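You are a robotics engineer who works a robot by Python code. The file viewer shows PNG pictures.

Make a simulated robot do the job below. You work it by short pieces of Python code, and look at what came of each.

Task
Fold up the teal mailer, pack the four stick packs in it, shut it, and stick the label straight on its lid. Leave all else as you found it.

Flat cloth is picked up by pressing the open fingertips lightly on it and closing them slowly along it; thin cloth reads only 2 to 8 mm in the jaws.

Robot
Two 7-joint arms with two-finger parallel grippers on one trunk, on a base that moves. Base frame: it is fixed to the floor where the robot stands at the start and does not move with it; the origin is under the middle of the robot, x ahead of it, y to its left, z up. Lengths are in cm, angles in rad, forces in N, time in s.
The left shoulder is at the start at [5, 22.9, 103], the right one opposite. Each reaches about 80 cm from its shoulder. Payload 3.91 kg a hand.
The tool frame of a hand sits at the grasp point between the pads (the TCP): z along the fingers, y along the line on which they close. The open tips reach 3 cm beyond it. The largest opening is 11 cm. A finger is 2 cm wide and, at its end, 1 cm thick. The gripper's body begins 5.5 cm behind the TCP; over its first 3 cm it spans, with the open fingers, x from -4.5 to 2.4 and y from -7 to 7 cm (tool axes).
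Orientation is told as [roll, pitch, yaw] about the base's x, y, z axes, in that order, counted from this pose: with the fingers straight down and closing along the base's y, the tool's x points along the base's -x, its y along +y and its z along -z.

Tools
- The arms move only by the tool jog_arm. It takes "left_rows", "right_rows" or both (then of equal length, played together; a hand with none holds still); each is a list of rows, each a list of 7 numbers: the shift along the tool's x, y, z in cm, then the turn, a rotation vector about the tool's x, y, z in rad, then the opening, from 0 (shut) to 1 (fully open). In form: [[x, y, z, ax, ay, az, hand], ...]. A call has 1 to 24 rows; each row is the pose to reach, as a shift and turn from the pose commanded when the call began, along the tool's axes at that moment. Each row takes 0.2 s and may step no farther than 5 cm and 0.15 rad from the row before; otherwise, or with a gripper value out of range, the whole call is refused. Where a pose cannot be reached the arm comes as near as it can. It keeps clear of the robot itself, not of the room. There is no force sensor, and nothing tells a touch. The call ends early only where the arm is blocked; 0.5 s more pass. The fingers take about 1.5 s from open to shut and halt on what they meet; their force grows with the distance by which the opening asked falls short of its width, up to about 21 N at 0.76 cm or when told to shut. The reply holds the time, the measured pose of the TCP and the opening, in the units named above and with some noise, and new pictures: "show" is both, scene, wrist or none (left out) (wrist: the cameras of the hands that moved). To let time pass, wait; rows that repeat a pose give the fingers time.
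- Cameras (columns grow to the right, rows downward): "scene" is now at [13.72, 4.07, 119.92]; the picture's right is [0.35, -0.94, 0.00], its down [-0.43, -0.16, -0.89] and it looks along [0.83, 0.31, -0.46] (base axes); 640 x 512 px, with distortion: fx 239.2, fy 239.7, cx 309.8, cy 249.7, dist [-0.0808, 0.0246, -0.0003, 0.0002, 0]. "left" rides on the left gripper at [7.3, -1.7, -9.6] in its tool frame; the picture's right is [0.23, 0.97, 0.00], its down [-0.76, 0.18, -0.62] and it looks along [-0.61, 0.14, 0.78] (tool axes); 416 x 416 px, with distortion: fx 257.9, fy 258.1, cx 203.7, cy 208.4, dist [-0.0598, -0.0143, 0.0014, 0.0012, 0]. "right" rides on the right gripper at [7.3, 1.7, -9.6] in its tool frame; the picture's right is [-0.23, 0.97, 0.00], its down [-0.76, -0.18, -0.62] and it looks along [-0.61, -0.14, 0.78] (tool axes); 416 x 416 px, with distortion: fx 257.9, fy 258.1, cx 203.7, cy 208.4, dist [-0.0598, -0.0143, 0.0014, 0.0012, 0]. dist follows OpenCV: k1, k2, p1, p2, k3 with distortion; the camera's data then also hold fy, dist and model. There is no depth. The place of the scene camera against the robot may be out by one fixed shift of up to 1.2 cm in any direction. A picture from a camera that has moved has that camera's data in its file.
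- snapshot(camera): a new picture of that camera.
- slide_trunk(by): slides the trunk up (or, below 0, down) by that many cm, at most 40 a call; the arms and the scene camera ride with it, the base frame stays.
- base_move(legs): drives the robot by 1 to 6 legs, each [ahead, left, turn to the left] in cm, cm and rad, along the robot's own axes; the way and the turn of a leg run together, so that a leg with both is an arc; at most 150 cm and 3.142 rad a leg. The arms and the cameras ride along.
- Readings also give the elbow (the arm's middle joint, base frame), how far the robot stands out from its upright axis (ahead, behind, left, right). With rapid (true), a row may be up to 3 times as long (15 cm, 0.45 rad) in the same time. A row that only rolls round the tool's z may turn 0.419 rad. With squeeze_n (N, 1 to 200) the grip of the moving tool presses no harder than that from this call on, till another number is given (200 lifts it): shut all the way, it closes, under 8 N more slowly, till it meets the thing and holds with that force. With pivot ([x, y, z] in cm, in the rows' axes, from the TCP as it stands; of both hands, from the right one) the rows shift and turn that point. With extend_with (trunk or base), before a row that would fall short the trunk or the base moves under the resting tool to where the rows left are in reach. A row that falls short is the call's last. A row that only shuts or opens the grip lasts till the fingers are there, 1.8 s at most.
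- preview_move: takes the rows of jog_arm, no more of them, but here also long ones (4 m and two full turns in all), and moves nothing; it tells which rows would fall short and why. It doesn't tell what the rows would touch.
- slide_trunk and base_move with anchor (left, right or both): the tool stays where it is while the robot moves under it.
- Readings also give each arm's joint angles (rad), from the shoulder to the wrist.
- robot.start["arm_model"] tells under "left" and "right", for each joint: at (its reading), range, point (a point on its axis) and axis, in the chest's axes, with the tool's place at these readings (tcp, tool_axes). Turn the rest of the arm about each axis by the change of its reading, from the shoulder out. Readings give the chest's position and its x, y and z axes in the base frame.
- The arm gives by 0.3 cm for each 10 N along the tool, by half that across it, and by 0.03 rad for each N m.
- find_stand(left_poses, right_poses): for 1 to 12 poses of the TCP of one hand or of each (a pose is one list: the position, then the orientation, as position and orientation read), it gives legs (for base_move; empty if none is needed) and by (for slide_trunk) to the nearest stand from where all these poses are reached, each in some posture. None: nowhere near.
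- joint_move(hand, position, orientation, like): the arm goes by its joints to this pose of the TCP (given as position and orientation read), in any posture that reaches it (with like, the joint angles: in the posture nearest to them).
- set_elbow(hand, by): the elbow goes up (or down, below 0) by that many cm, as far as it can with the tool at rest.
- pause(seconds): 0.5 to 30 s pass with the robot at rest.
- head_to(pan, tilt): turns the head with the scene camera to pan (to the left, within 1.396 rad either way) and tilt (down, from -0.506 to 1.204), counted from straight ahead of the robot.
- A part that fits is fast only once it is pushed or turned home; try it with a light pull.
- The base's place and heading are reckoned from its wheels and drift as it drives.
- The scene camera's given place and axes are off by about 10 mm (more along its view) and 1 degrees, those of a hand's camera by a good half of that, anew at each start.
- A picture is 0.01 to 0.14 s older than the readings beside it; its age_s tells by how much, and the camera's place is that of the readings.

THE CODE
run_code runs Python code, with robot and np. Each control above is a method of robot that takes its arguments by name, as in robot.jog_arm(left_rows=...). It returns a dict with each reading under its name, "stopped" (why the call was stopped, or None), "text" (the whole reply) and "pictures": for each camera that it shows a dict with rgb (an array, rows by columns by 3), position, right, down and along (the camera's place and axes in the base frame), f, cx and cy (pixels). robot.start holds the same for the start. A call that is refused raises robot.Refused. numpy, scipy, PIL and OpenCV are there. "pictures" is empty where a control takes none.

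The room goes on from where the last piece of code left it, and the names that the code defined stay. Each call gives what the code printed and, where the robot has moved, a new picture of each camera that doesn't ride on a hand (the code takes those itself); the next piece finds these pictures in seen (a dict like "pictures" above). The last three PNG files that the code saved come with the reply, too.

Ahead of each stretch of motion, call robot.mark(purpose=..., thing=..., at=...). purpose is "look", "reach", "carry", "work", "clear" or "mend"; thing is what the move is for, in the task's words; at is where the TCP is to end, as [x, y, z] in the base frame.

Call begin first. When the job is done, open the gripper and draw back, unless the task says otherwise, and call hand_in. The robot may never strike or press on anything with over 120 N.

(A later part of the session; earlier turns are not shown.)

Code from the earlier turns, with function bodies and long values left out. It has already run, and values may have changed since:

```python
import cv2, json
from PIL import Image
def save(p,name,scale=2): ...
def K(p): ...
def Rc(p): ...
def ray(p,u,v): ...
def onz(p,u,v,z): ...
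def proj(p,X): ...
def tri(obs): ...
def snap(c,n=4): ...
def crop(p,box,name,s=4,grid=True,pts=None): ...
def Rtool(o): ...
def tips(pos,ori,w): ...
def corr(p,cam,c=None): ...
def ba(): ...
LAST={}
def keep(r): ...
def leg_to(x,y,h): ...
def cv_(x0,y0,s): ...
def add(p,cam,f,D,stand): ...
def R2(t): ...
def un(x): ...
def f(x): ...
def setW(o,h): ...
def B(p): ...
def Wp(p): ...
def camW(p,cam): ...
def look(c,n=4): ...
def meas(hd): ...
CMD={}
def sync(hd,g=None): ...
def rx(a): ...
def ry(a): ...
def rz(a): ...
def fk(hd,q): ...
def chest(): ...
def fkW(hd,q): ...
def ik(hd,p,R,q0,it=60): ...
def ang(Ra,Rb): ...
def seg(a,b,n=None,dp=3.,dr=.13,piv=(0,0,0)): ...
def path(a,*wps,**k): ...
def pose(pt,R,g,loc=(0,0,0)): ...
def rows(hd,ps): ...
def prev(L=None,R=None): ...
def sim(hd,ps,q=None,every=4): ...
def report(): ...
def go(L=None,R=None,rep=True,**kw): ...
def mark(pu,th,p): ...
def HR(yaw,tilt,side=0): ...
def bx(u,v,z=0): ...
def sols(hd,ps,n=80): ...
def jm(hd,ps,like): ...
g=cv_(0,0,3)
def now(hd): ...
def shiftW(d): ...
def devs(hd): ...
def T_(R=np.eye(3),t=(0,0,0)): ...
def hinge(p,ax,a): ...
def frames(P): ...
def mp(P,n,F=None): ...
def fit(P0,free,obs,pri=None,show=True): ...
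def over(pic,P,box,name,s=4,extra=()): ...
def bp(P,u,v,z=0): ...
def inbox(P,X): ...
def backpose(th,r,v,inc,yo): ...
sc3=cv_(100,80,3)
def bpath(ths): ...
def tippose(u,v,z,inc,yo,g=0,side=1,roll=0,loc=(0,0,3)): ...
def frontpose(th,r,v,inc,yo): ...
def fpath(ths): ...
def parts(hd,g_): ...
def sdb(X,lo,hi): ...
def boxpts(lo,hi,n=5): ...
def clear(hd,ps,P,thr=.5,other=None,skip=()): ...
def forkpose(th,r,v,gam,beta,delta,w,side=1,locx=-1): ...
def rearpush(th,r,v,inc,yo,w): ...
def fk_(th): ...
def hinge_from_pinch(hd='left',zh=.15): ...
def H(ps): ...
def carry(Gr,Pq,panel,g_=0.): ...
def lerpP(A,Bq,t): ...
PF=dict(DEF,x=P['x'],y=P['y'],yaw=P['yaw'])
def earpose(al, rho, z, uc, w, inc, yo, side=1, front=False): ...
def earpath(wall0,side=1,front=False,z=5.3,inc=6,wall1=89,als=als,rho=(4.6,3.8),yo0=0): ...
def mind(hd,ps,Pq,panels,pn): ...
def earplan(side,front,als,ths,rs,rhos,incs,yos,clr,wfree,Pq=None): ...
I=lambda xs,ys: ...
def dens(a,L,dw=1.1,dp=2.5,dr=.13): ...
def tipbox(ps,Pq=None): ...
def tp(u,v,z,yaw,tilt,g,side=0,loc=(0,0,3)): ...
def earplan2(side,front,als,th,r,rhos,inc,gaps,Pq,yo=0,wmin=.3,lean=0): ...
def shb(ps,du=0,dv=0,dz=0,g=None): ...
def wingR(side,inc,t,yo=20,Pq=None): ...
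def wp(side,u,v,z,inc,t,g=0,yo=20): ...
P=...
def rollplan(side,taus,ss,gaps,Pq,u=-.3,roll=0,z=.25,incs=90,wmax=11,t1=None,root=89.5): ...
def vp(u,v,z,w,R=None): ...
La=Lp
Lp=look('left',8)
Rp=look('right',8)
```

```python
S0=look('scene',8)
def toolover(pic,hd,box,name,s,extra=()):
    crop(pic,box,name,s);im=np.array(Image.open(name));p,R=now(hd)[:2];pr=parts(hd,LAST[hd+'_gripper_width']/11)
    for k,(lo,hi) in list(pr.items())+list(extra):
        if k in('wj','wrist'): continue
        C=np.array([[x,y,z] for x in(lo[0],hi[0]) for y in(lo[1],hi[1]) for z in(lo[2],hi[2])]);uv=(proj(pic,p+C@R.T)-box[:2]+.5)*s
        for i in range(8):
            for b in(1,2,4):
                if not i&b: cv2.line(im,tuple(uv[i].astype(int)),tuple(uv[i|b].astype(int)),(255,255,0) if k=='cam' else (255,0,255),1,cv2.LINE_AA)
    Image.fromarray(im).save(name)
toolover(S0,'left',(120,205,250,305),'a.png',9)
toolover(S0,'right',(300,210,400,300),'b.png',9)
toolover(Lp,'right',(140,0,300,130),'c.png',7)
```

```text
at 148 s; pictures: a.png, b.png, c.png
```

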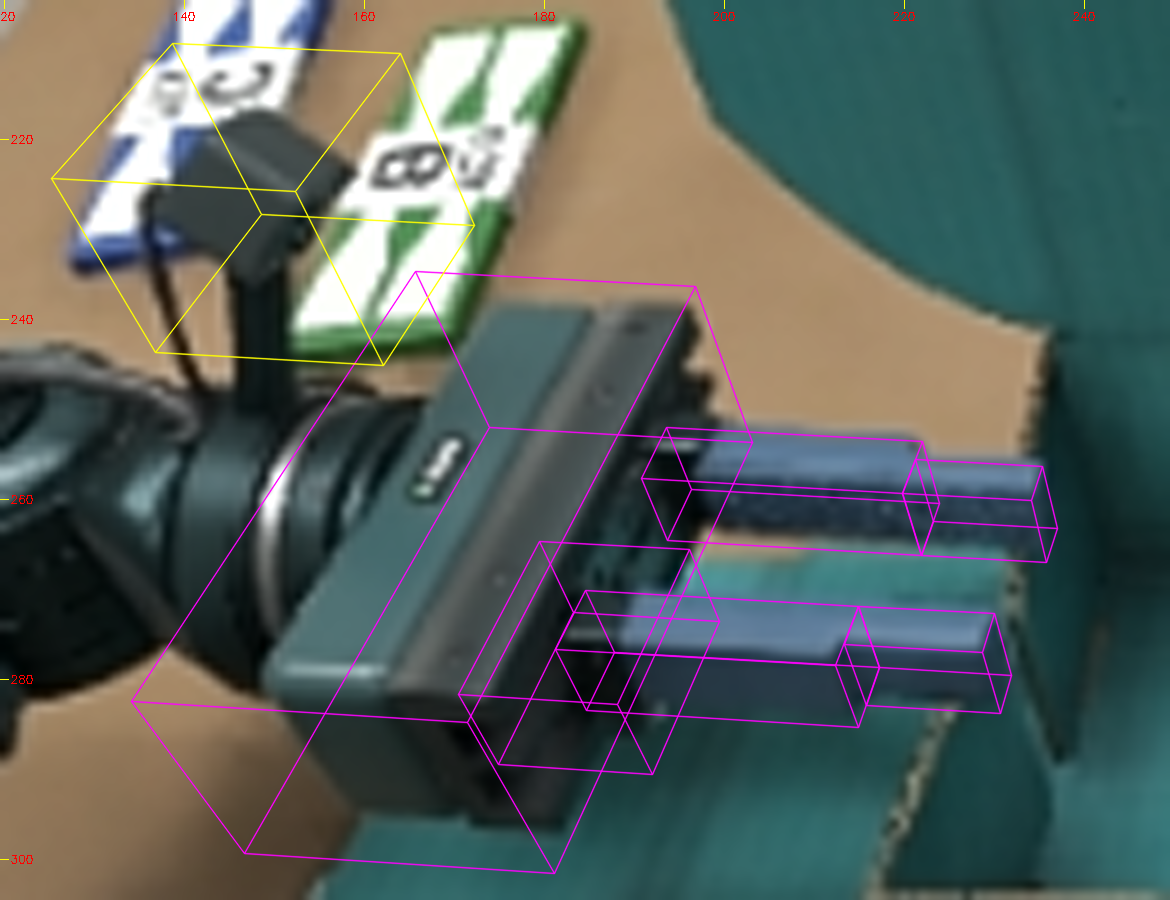

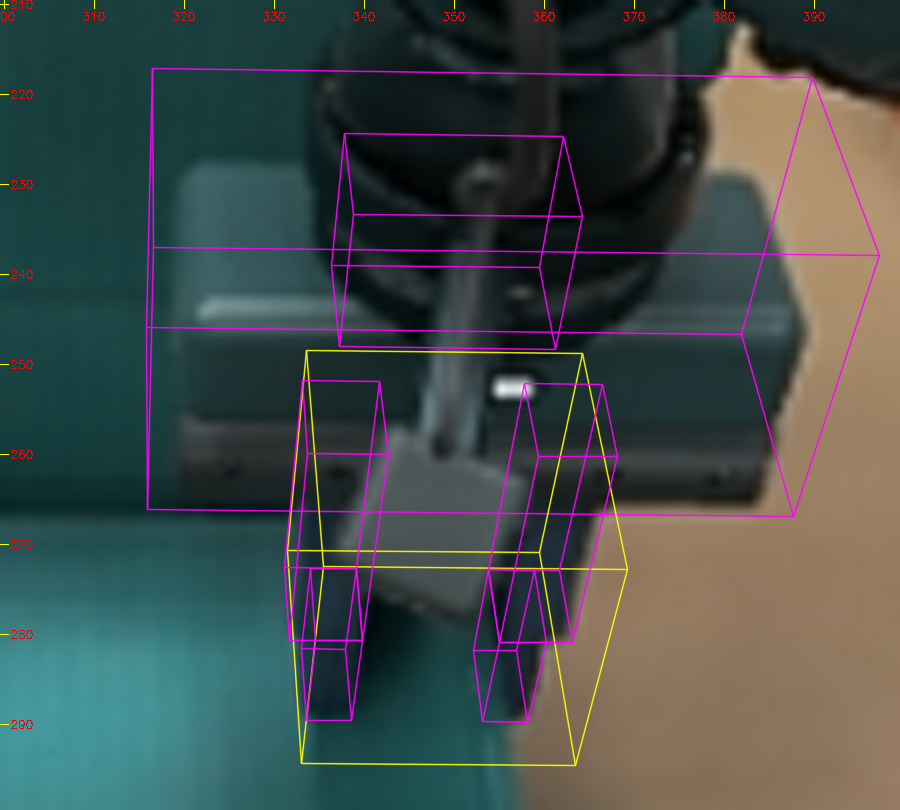

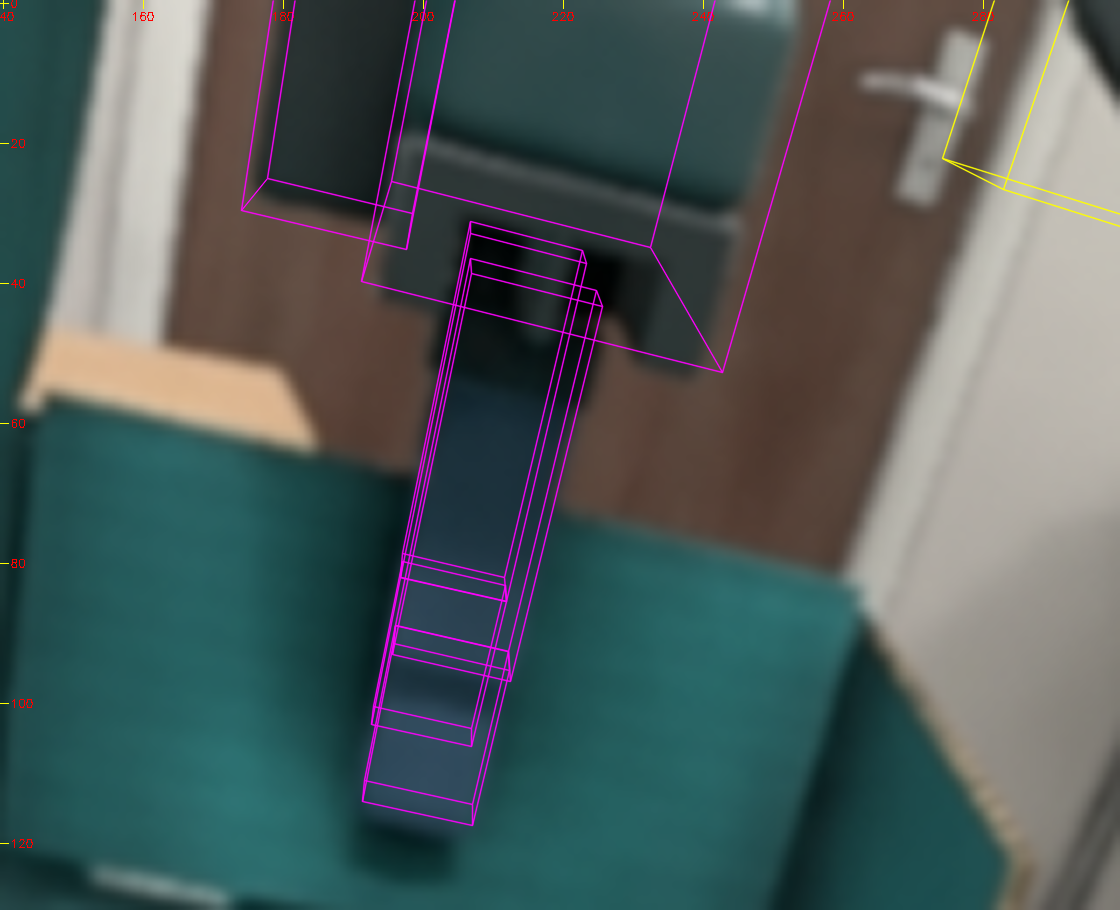

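```python
def palm(side,u,v,z,w,th=25,lean=2): return pose(bp(PF,u,side*v,z),HR(PF['yaw'],th,side*lean),w/11,(0,0,3))
a=palm(-1,4.2,11.6,2.2,0)
print('rail',inbox(dict(PF,z=0),a[0]+a[1]@[2.2,0,-5.3]),'tool z',a[1][:,2],'wrist',inbox(dict(PF,z=0),a[0]+a[1]@[0,0,-19]))
A=path(CMD['right'],palm(-1,2.2,11.35,2.9,2.3,13,1),palm(-1,4.2,11.45,2.5,1.7),dp=1.5,dr=.12)+[palm(-1,4.2,11.62,2.3,.9),palm(-1,4.2,11.62,2.3,0)]
sim('right',A,every=2)
mark('mend','press right inner wall out and its top down till the tabs click',a[0])
go(R=A[:-2])
go(R=A[-2:]+[A[-1]],squeeze_n=9)
Lp=look('left',8);crop(Lp,(130,20,330,160),'l.png',6)
```

```text
rail [ -1.3  -11.37   8.79] tool z [ 0.41 -0.11 -0.91] wrist [ -5.1  -10.9   22.13]
0 err 0.000 [ 1.4   0.45 -1.5   1.8  -1.84  1.59 -1.77] elb [-10. -39.  24.] wr [  3. -12.  25.]
2 err 0.000 [ 1.41  0.46 -1.57  1.89 -2.06  1.54 -1.68] elb [-10. -40.  24.] wr [  0. -12.  23.]
4 err 0.000 [ 1.4   0.47 -1.61  1.92 -2.19  1.52 -1.63] elb [-11. -40.  24.] wr [ -1. -11.  22.]
5 err 0.000 [ 1.4   0.47 -1.61  1.92 -2.19  1.52 -1.63] elb [-11. -40.  24.] wr [ -1. -11.  22.]
left tcp [ 8.85 11.34  8.01] dev [-0.02 -0.13  0.7 ] rot [-0.69 -0.16 -0.33] w 3.21 q [0.449, 0.841, -0.546, 1.525, -0.702, 1.288, -1.564] elb [-15.  42.  10.]
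right tcp [  6.82 -13.43   5.61] dev [-0.23 -0.05  0.39] rot [ 0.15 -0.2  -0.15] w 1.75 q [1.415, 0.466, -1.606, 1.932, -2.175, 1.527, -1.625] elb [-10. -40.  25.]
clock 149.5 chest [-37.77   0.07  28.97]
left tcp [ 8.85 11.34  8.01] dev [-0.02 -0.13  0.7 ] rot [-0.8  -0.13 -0.22] w 3.2 q [0.449, 0.841, -0.546, 1.525, -0.702, 1.288, -1.564] elb [-15.  42.  10.]
right tcp [  6.95 -13.71   5.5 ] dev [-0.07 -0.16  0.48] rot [ 0.38 -0.06  0.52] w 1.34 q [1.414, 0.475, -1.606, 1.934, -2.178, 1.518, -1.635] elb [-11. -40.  25.]
clock 150.5 chest [-37.77   0.06  28.96]
at 151 s; pictures: scene, l.png
```

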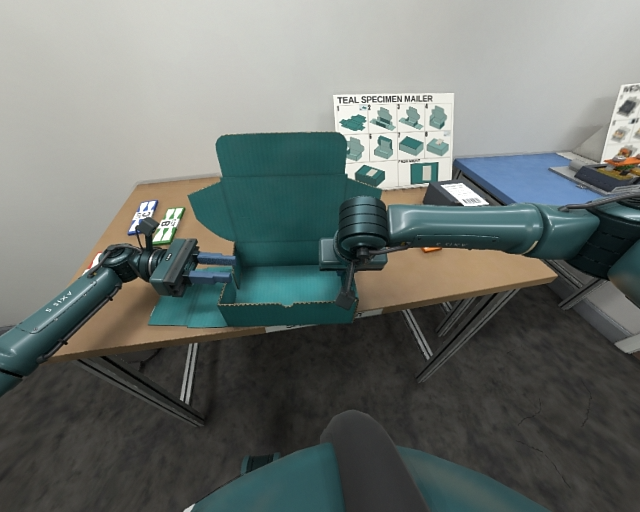

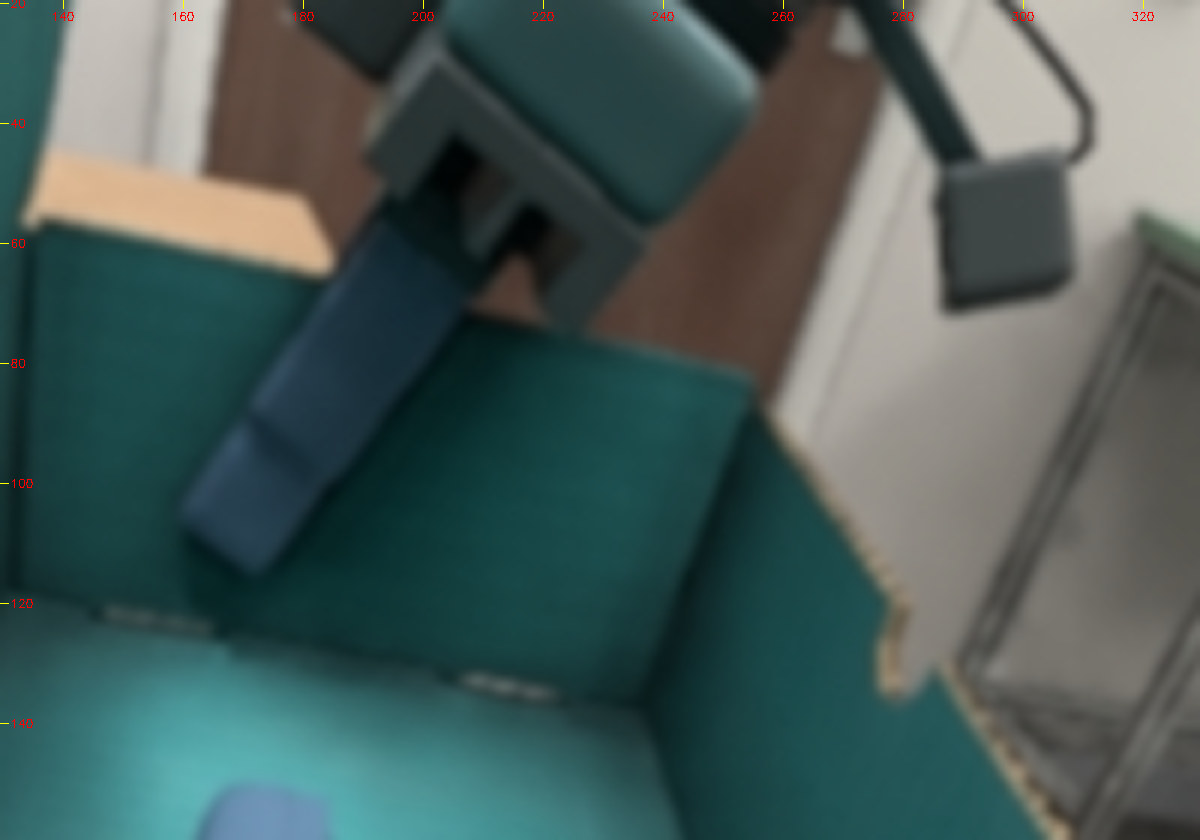

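```python
S0=look('scene',6);Rp=look('right',6)
P.update(t1R=50,t2R=125)
over(S0,P,(100,80,480,450),'s.png',3);over(Lp,P,(0,0,416,320),'l.png',3);over(Rp,P,(0,0,416,320),'r.png',3)
```

```text
at 151 s; pictures: s.png, l.png, r.png
```

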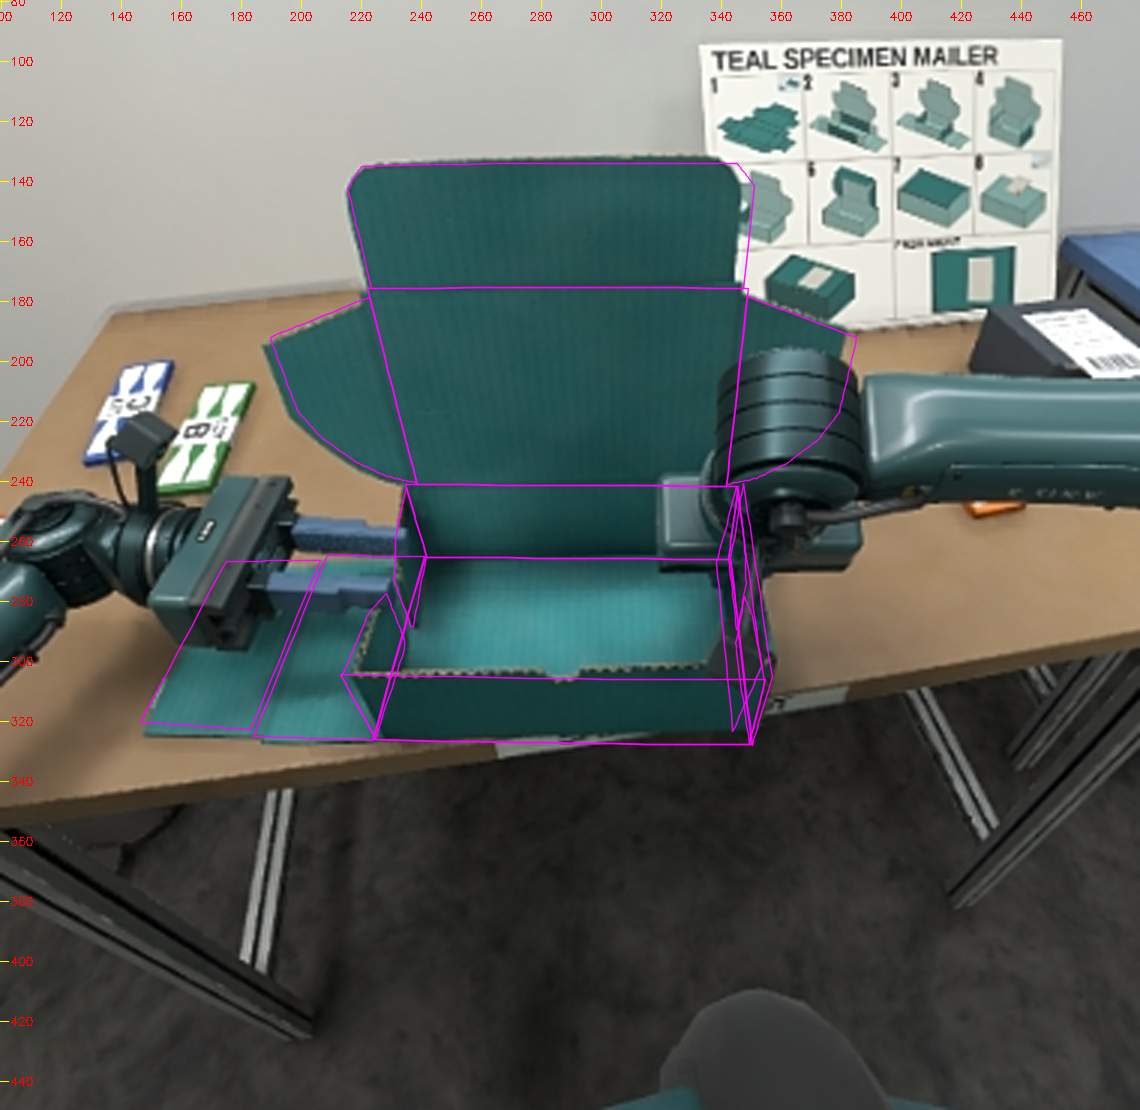

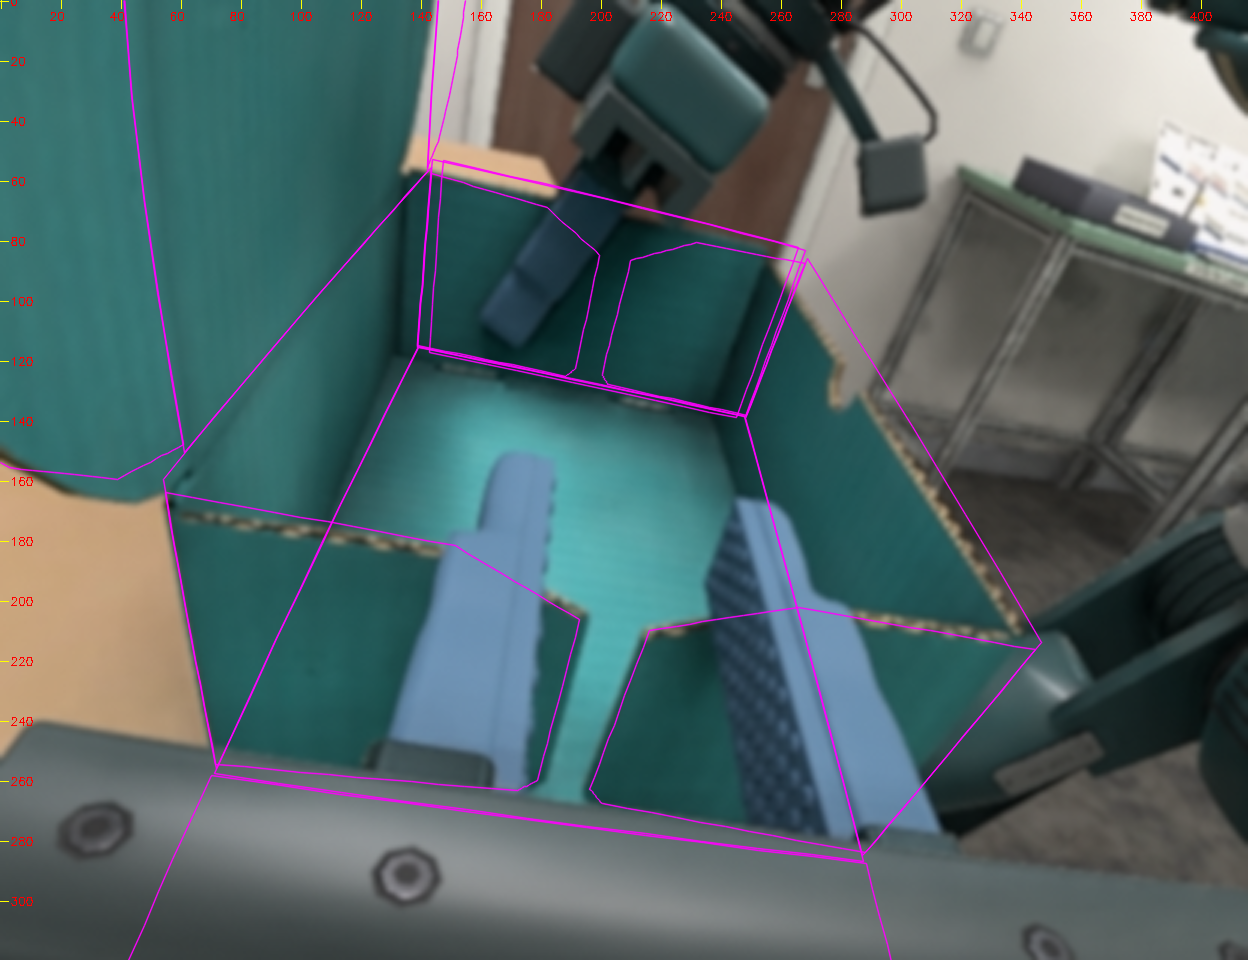

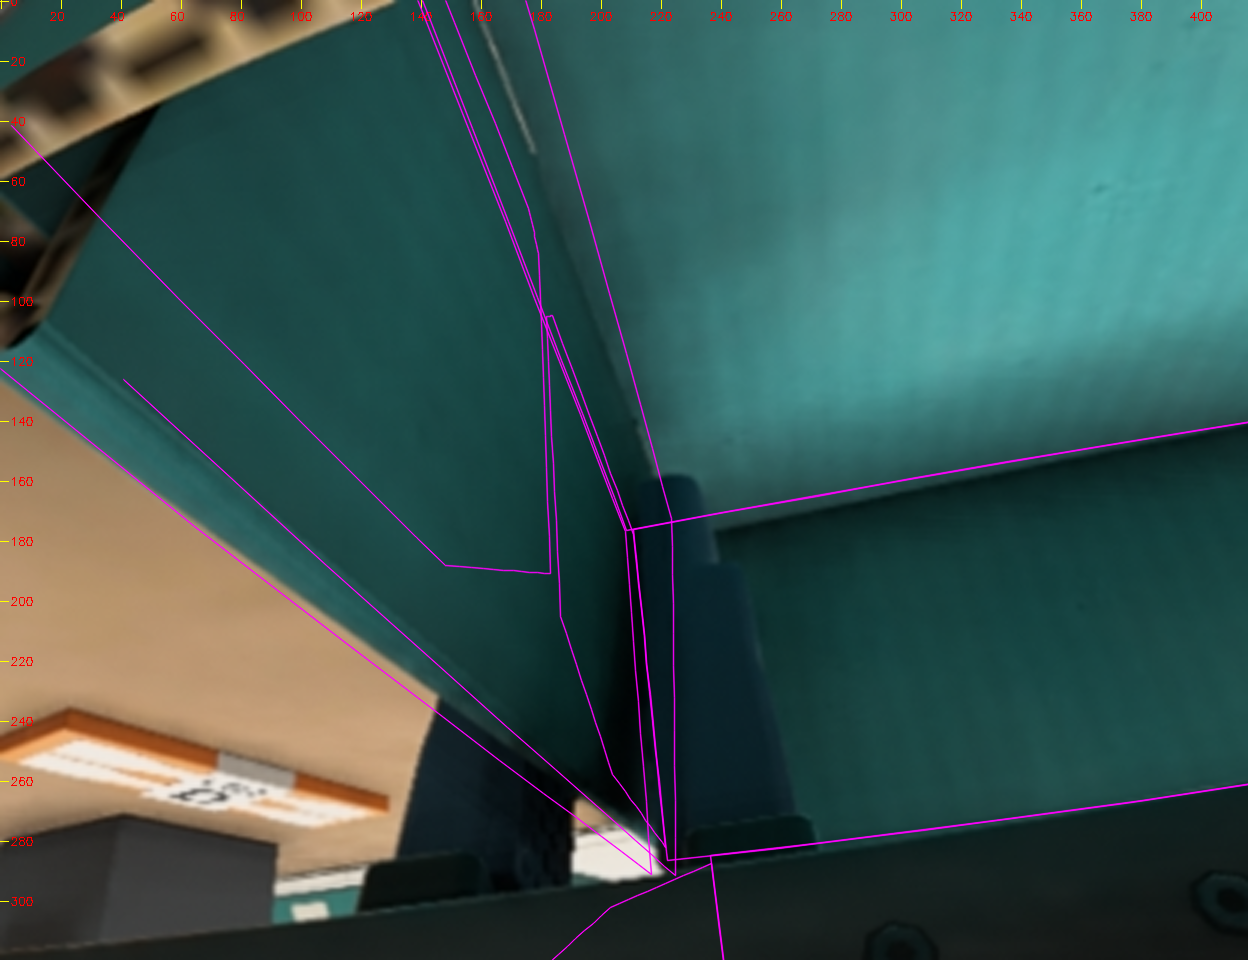

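```python
obs=[(Lp,g,{'fwR':(779,267),'fwL':(1024,634),'bwL':(170,508),'eAL':(648,630),'bAL':(587,614)}),(S0,sc3,{'wfL':(145,735),'dfL':(262,345),'fwL':(343,677),'cfL':(376,742),'cfR':(754,733),'lfL':(359,291),'lfR':(741,283)})]
Q=fit(P,['x','y','yaw','front','back','feL','beL','lid'],obs)
print(P['x'],P['y'],P['yaw']);print(inbox(Q,CMD['right'][0]+CMD['right'][1]@[0,0,3]), inbox(Q,CMD['right'][0]+CMD['right'][1]@[0,0,-3.5]))
over(Rp,Q,(0,0,416,320),'r.png',3)
```

```text
{'x': '6.68±0.12', 'y': '-1.64±0.08', 'yaw': '-8.46±0.32', 'front': '90.74±1.17', 'back': '90.87±1.14', 'feL': '95.44±2.03', 'beL': '97.71±2.06', 'lid': '-2.99±1.88'}
res [ 0.5 -2.7  1.6 -0.2  0.1 -1.8 -0.3 -0.   0.2 -0.  -2.3 -0.3 -0.7 -1.   0.7 -1.1  0.3  0.  -0.1 -0.3  0.6  0.5 -1.3  0.4]
6.33 -1.68 -10.95
[  3.35 -11.88   2.05] [  0.62 -11.56   7.94]
at 151 s; pictures: r.png
```

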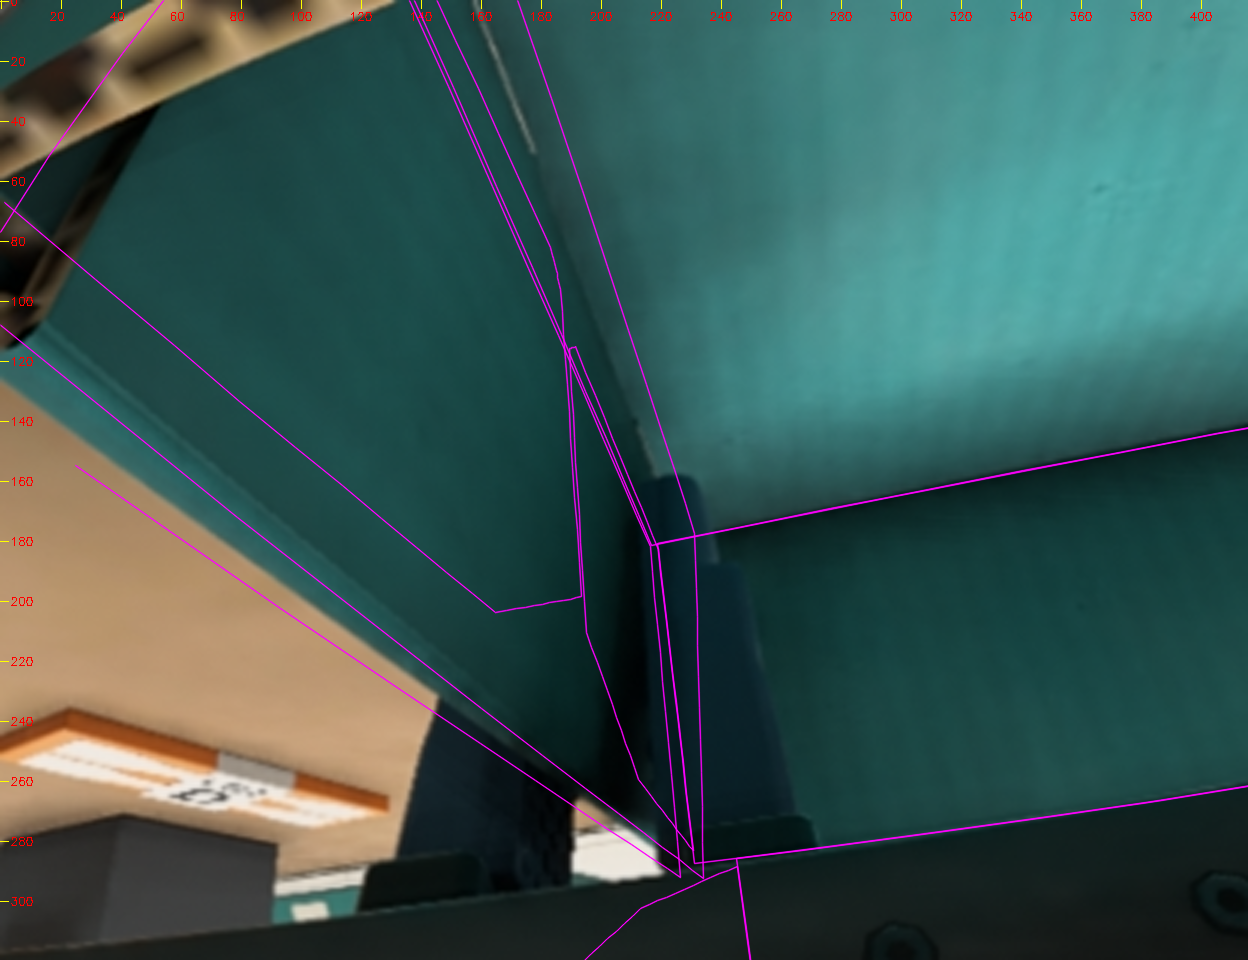

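```python
P.update(x=6.68,y=-1.8,yaw=-8.8,front=90,back=90,feL=95,beL=96);PF.update(x=6.68,y=-1.8,yaw=-8.8)
print(inbox(dict(PF,z=0),CMD['right'][0]+CMD['right'][1]@[0,0,3]))
a=palm(-1,3.4,11.68,2.6,0,25,1.5)
go(R=[a,a,a],squeeze_n=200)
Lp=look('left',8);crop(Lp,(120,40,280,160),'l.png',7)
Rp=look('right',6);crop(Rp,(0,0,300,300),'r.png',4)
```

```text
[  3.4 -11.7   2.3]
left tcp [ 8.86 11.35  8.01] dev [-0.01 -0.12  0.7 ] rot [-0.8  -0.13 -0.22] w 3.2 q [0.449, 0.843, -0.546, 1.525, -0.702, 1.288, -1.564] elb [-15.  42.  10.]
right tcp [  6.79 -13.73   5.46] dev [-0.22 -0.13  0.14] rot [ 0.59 -0.25  0.37] w 0.86 q [1.414, 0.494, -1.604, 1.946, -2.175, 1.491, -1.67] elb [-11. -41.  25.]
clock 151.6 chest [-37.76   0.05  28.96]
at 152 s; pictures: scene, l.png, r.png
```

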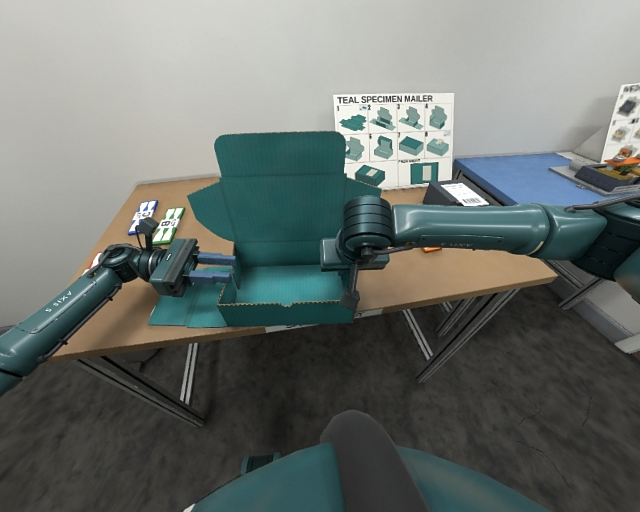

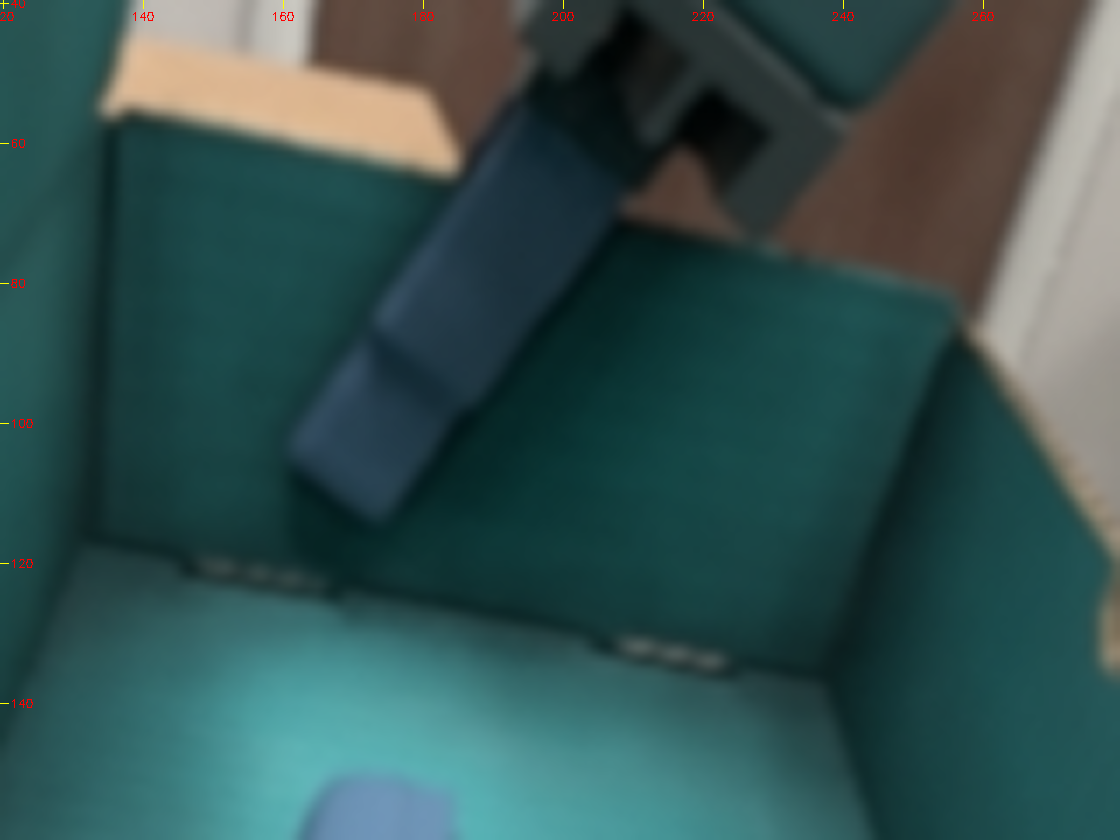

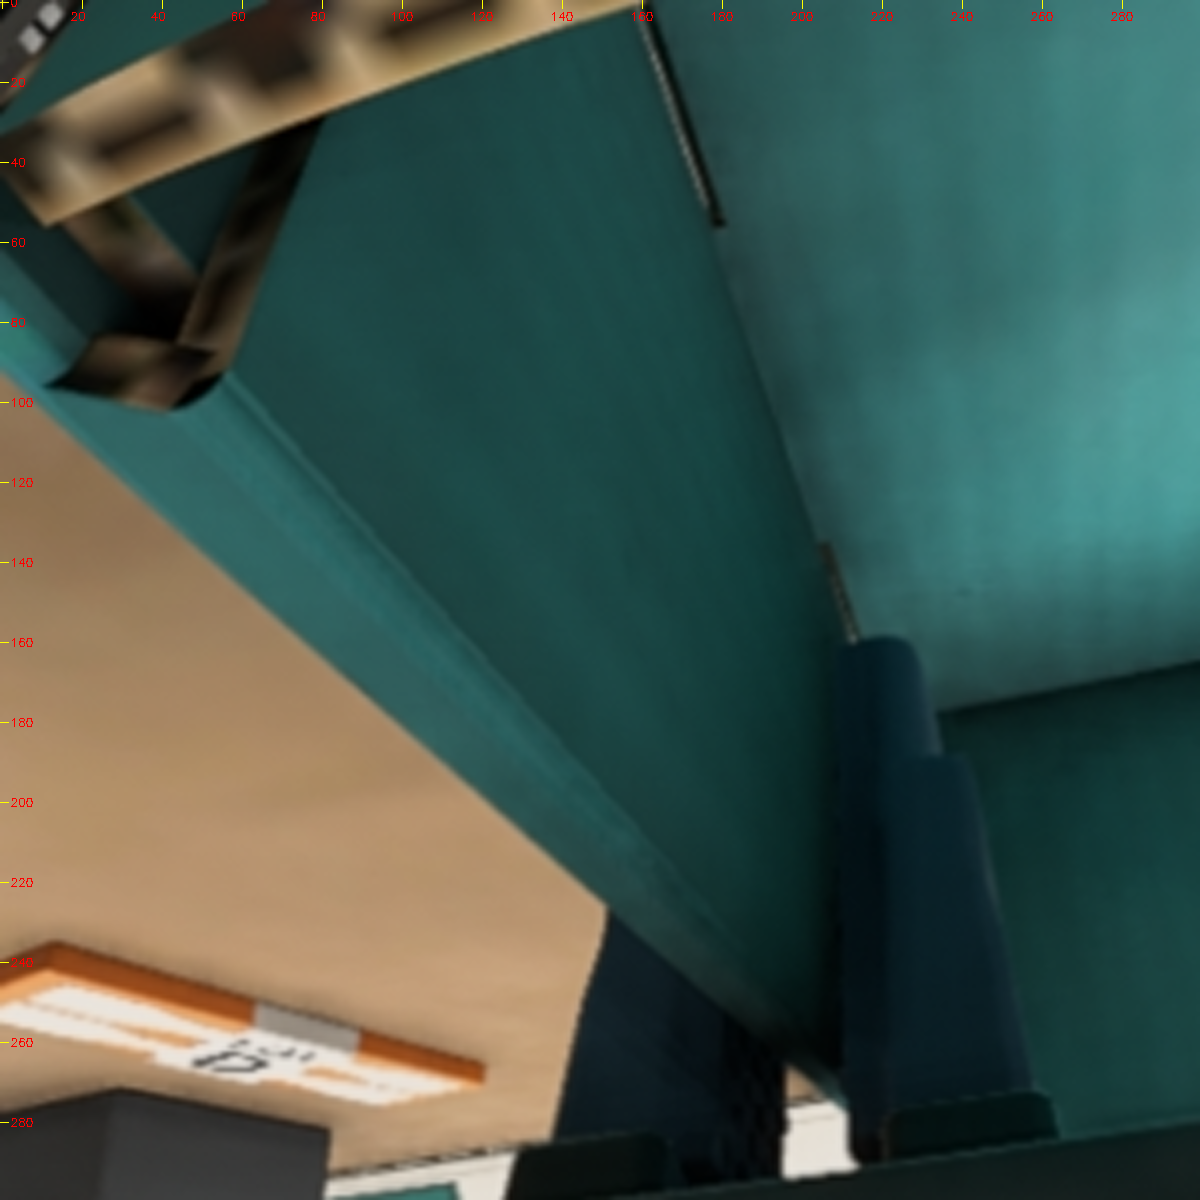

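```python
La=Lp
mark('work','press the top of the right inner wall down till the tabs click',palm(-1,3.4,11.68,1.3,0)[0])
go(R=[palm(-1,3.4,11.7,z,0,25,1.5) for z in(2.3,1.8,1.3,.8,.4)],squeeze_n=9)
devs('right')
Lp=look('left',8);crop(Lp,(120,40,280,160),'l.png',7)
Rp=look('right',6);crop(Rp,(0,0,300,300),'r.png',4)
```

```text
left tcp [ 8.8  11.34  8.04] dev [-0.07 -0.12  0.73] rot [-0.7   0.04 -0.15] w 3.29 q [0.449, 0.841, -0.546, 1.525, -0.702, 1.288, -1.56] elb [-15.  42.  10.]
right tcp [  6.9  -13.8    4.15] dev [-0.11 -0.18  1.03] rot [ 0.85 -0.63  0.52] w 0.94 q [1.389, 0.496, -1.623, 1.936, -2.211, 1.459, -1.665] elb [-11. -41.  24.]
clock 153.0 chest [-37.86   0.15  28.93]
right dev read [-0.11 -0.18  1.03] cam [-0.23 -0.16  1.02] fk [-0.1  -0.05  0.98]
at 153 s; pictures: scene, l.png, r.png
```

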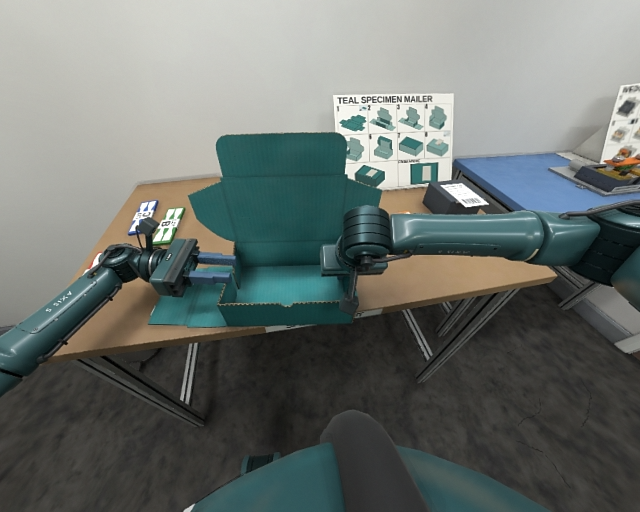

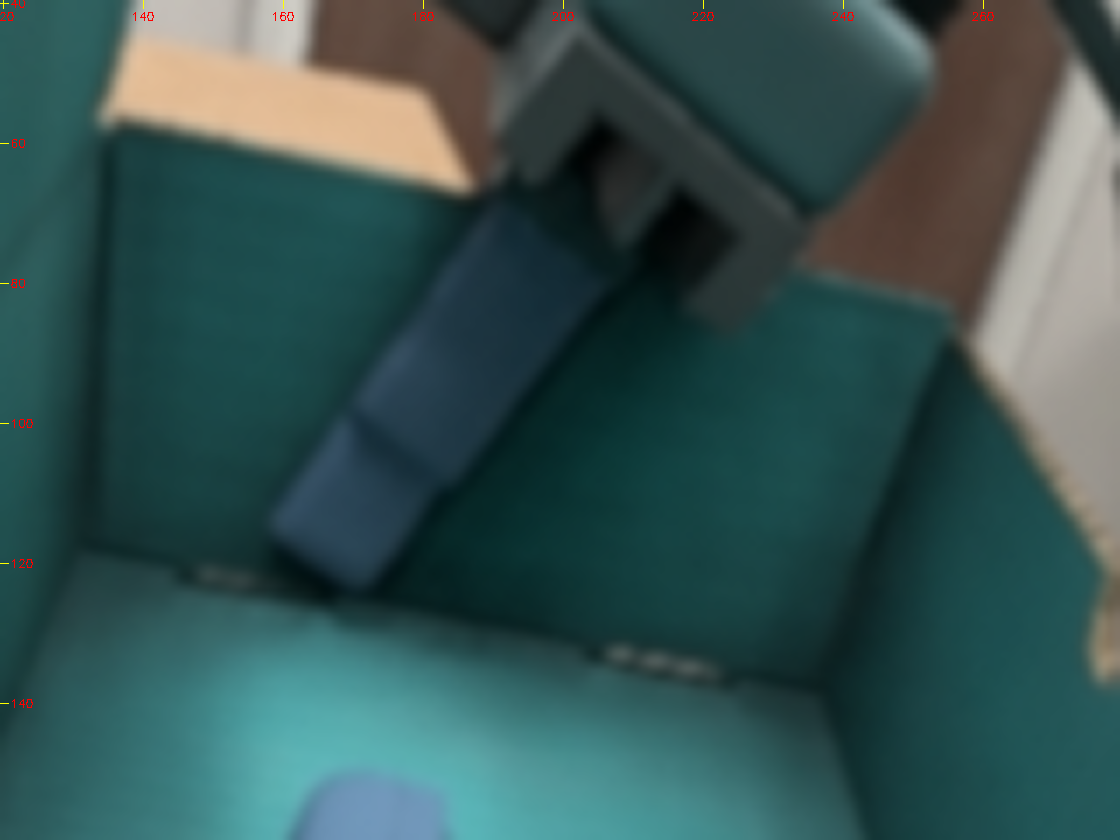

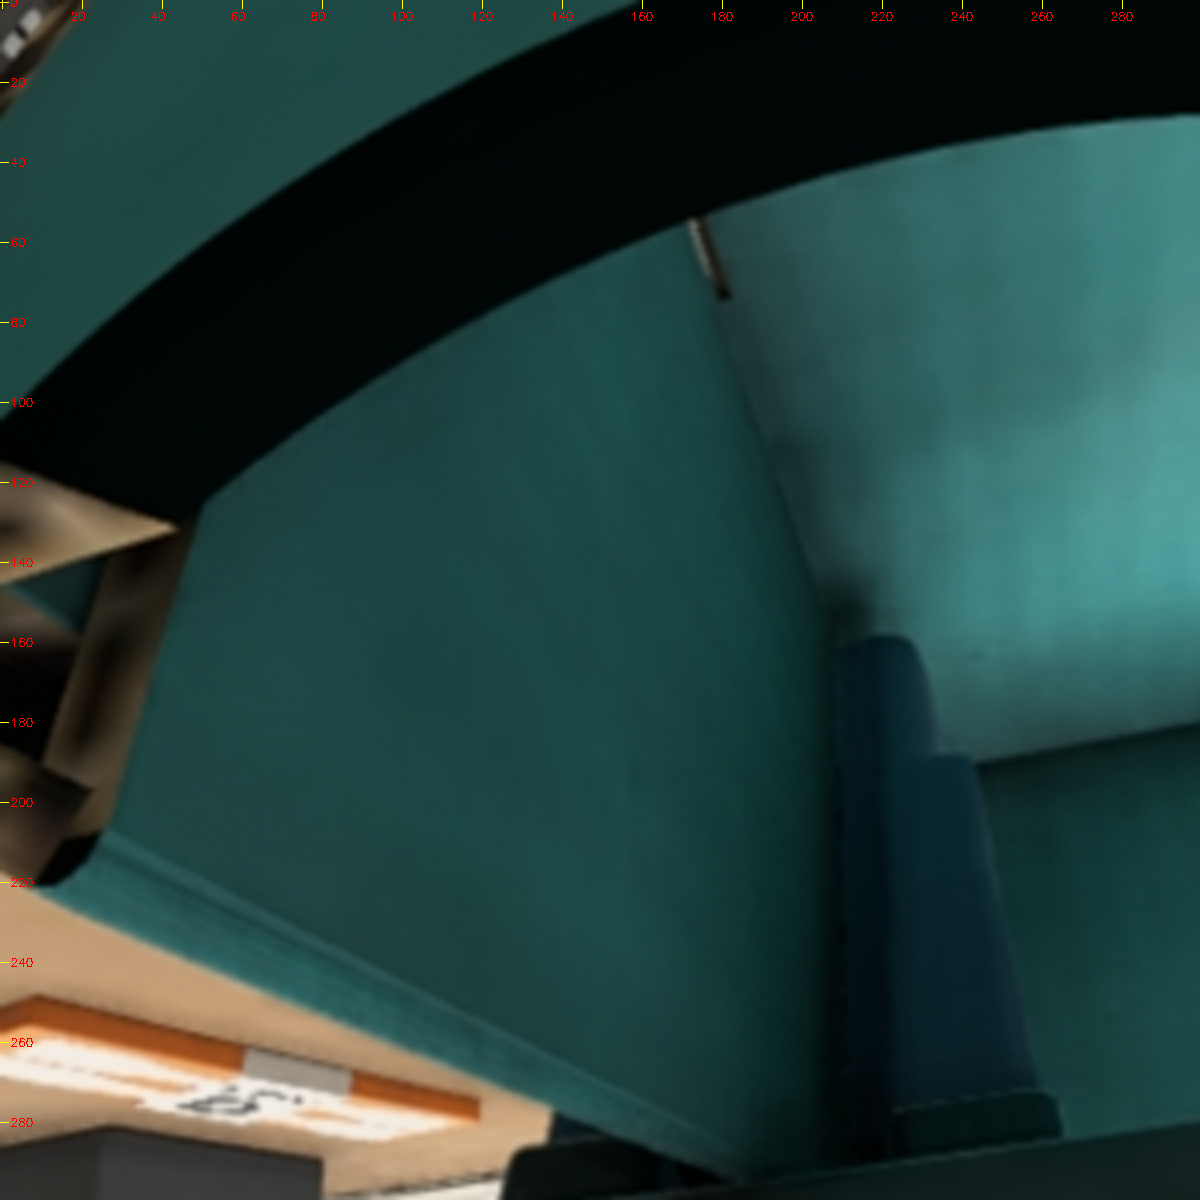

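```python
crop(Lp,(120,20,330,160),'l.png',6)
p,R=meas('right');Z=dict(PF,z=0)
for n,l in[('tip',(0,0,3)),('tipcorner',(1,0,3)),('rail',(2.2,0,-5.3)),('rail55',(2.4,0,-5.5)),('lens',(7.3,1.7,-9.6))]: print(n,inbox(Z,p+R@np.array(l,float)))
def gray(p): return cv2.cvtColor(p['rgb'].astype(np.uint8),cv2.COLOR_RGB2GRAY).astype(np.float32)
def shiftof(a,b,x,y,r=7,m=5):
    A=cv2.resize(gray(a)[y-r:y+r,x-r:x+r],None,fx=8,fy=8,interpolation=cv2.INTER_CUBIC);B_=cv2.resize(gray(b)[y-r-m:y+r+m,x-r-m:x+r+m],None,fx=8,fy=8,interpolation=cv2.INTER_CUBIC)
    c=cv2.matchTemplate(B_,A,cv2.TM_CCOEFF_NORMED);_,v,_,l=cv2.minMaxLoc(c);return np.array(l)/8-m,round(v,2)
for n,(x,y) in dict(bg=(320,54),tablecorner=(180,52),backtop=(137,56),fronttop=(254,82),notch=(279,130),tabf=(215,133),tabf_end=(223,134),tabb=(149,121),cornerf=(238,136),earL=(195,204)).items(): print(n,shiftof(La,Lp,x,y,5))
```

```text
tip [  3.34 -11.84   1.44]
tipcorner [  2.44 -11.85   1.01]
rail [ -2.22 -11.82   7.99]
rail55 [ -2.48 -11.82   8.08]
lens [ -8.69 -10.16   9.65]
bg (array([-0.12,  0.62]), 1.0)
tablecorner (array([-0.38,  0.  ]), 1.0)
backtop (array([-0.38,  1.5 ]), 1.0)
fronttop (array([-0.5 ,  1.88]), 0.96)
notch (array([-1.25,  1.12]), 0.99)
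tabf (array([2.12, 2.  ]), 0.98)
tabf_end (array([-1.88,  1.25]), 0.94)
tabb (array([-0.62,  1.12]), 0.97)
cornerf (array([-0.88,  1.75]), 0.98)
earL (array([-1.5 ,  0.12]), 1.0)
at 153 s; pictures: l.png
```

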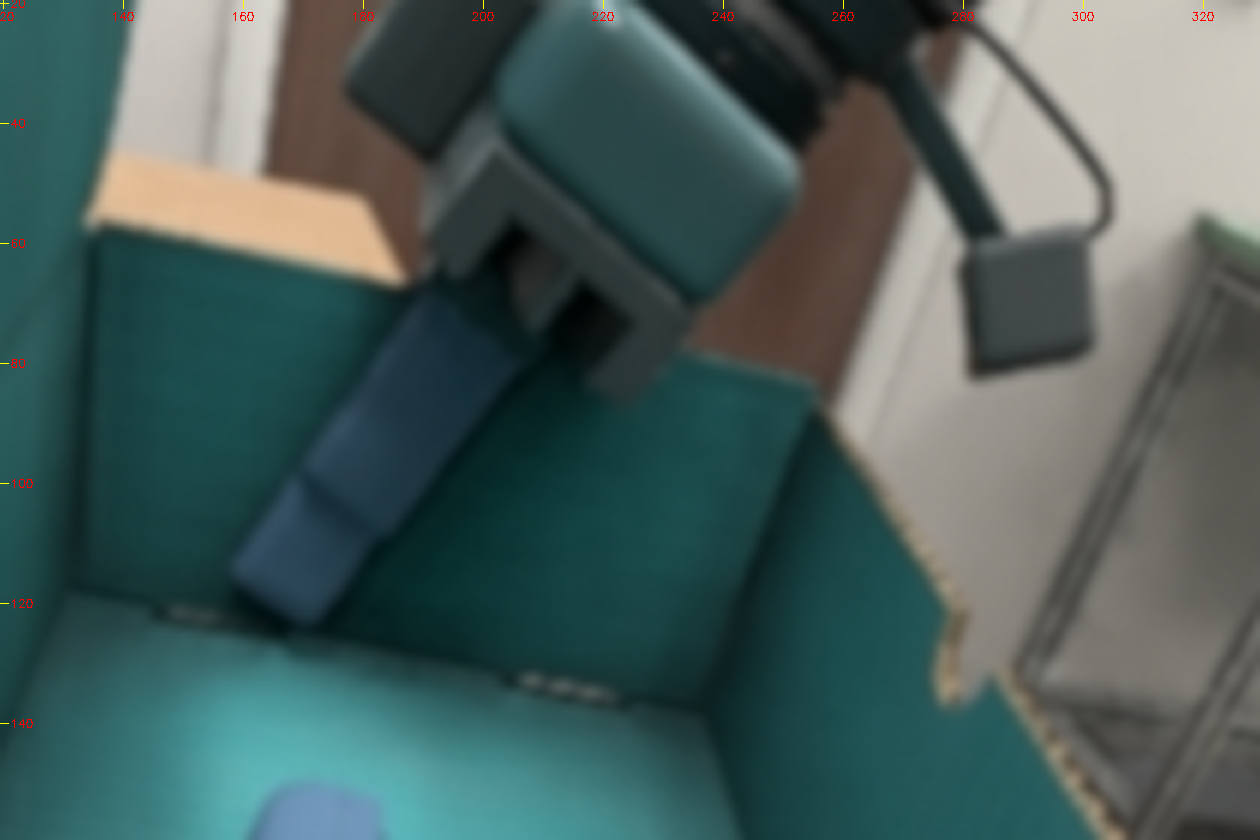

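```python
La=Lp
go(R=[palm(-1,3.4,11.7,z,0,25,1.5) for z in(0,-.4)])
devs('right')
p,R=meas('right')
for n,l in[('tipcorner',(1,0,3)),('rail',(2.2,0,-5.3)),('lens',(7.3,1.7,-9.6))]: print(n,inbox(Z,p+R@np.array(l,float)))
Lp=look('left',8);crop(Lp,(120,40,280,160),'l.png',7)
Rp=look('right',6);crop(Rp,(0,0,300,300),'r.png',4)
for n,(x,y) in dict(bg=(320,54),tablecorner=(180,52),backtop=(137,57),fronttop=(254,83),notch=(279,131),tabb=(149,122),cornerf=(238,137)).items(): print(n,shiftof(La,Lp,x,y,5))
```

```text
left tcp [ 8.8  11.36  8.02] dev [-0.08 -0.1   0.71] rot [-0.77 -0.02 -0.15] w 3.26 q [0.449, 0.841, -0.546, 1.524, -0.702, 1.286, -1.562] elb [-15.  42.  10.]
right tcp [  6.95 -13.68   3.81] dev [-0.06 -0.06  1.49] rot [0.75 0.13 0.13] w 1.0 q [1.384, 0.49, -1.625, 1.925, -2.206, 1.457, -1.667] elb [-11. -41.  24.]
clock 153.9 chest [-37.91   0.16  28.92]
right dev read [-0.06 -0.06  1.49] cam [-0.24 -0.12  1.42] fk [-0.13  0.05  1.45]
tipcorner [  2.43 -11.74   0.67]
rail [ -2.13 -11.66   7.7 ]
lens [-8.57 -9.95  9.45]
bg (array([ 0.62, -0.38]), 1.0)
tablecorner (array([ 0.5 , -0.12]), 1.0)
backtop (array([-0.12,  1.5 ]), 0.98)
fronttop (array([0.5 , 1.25]), 0.79)
notch (array([ 0.12, -0.75]), 0.99)
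tabb (array([ 1.12, -1.25]), 0.84)
cornerf (array([ 0.38, -0.25]), 0.98)
at 154 s; pictures: scene, l.png, r.png
```

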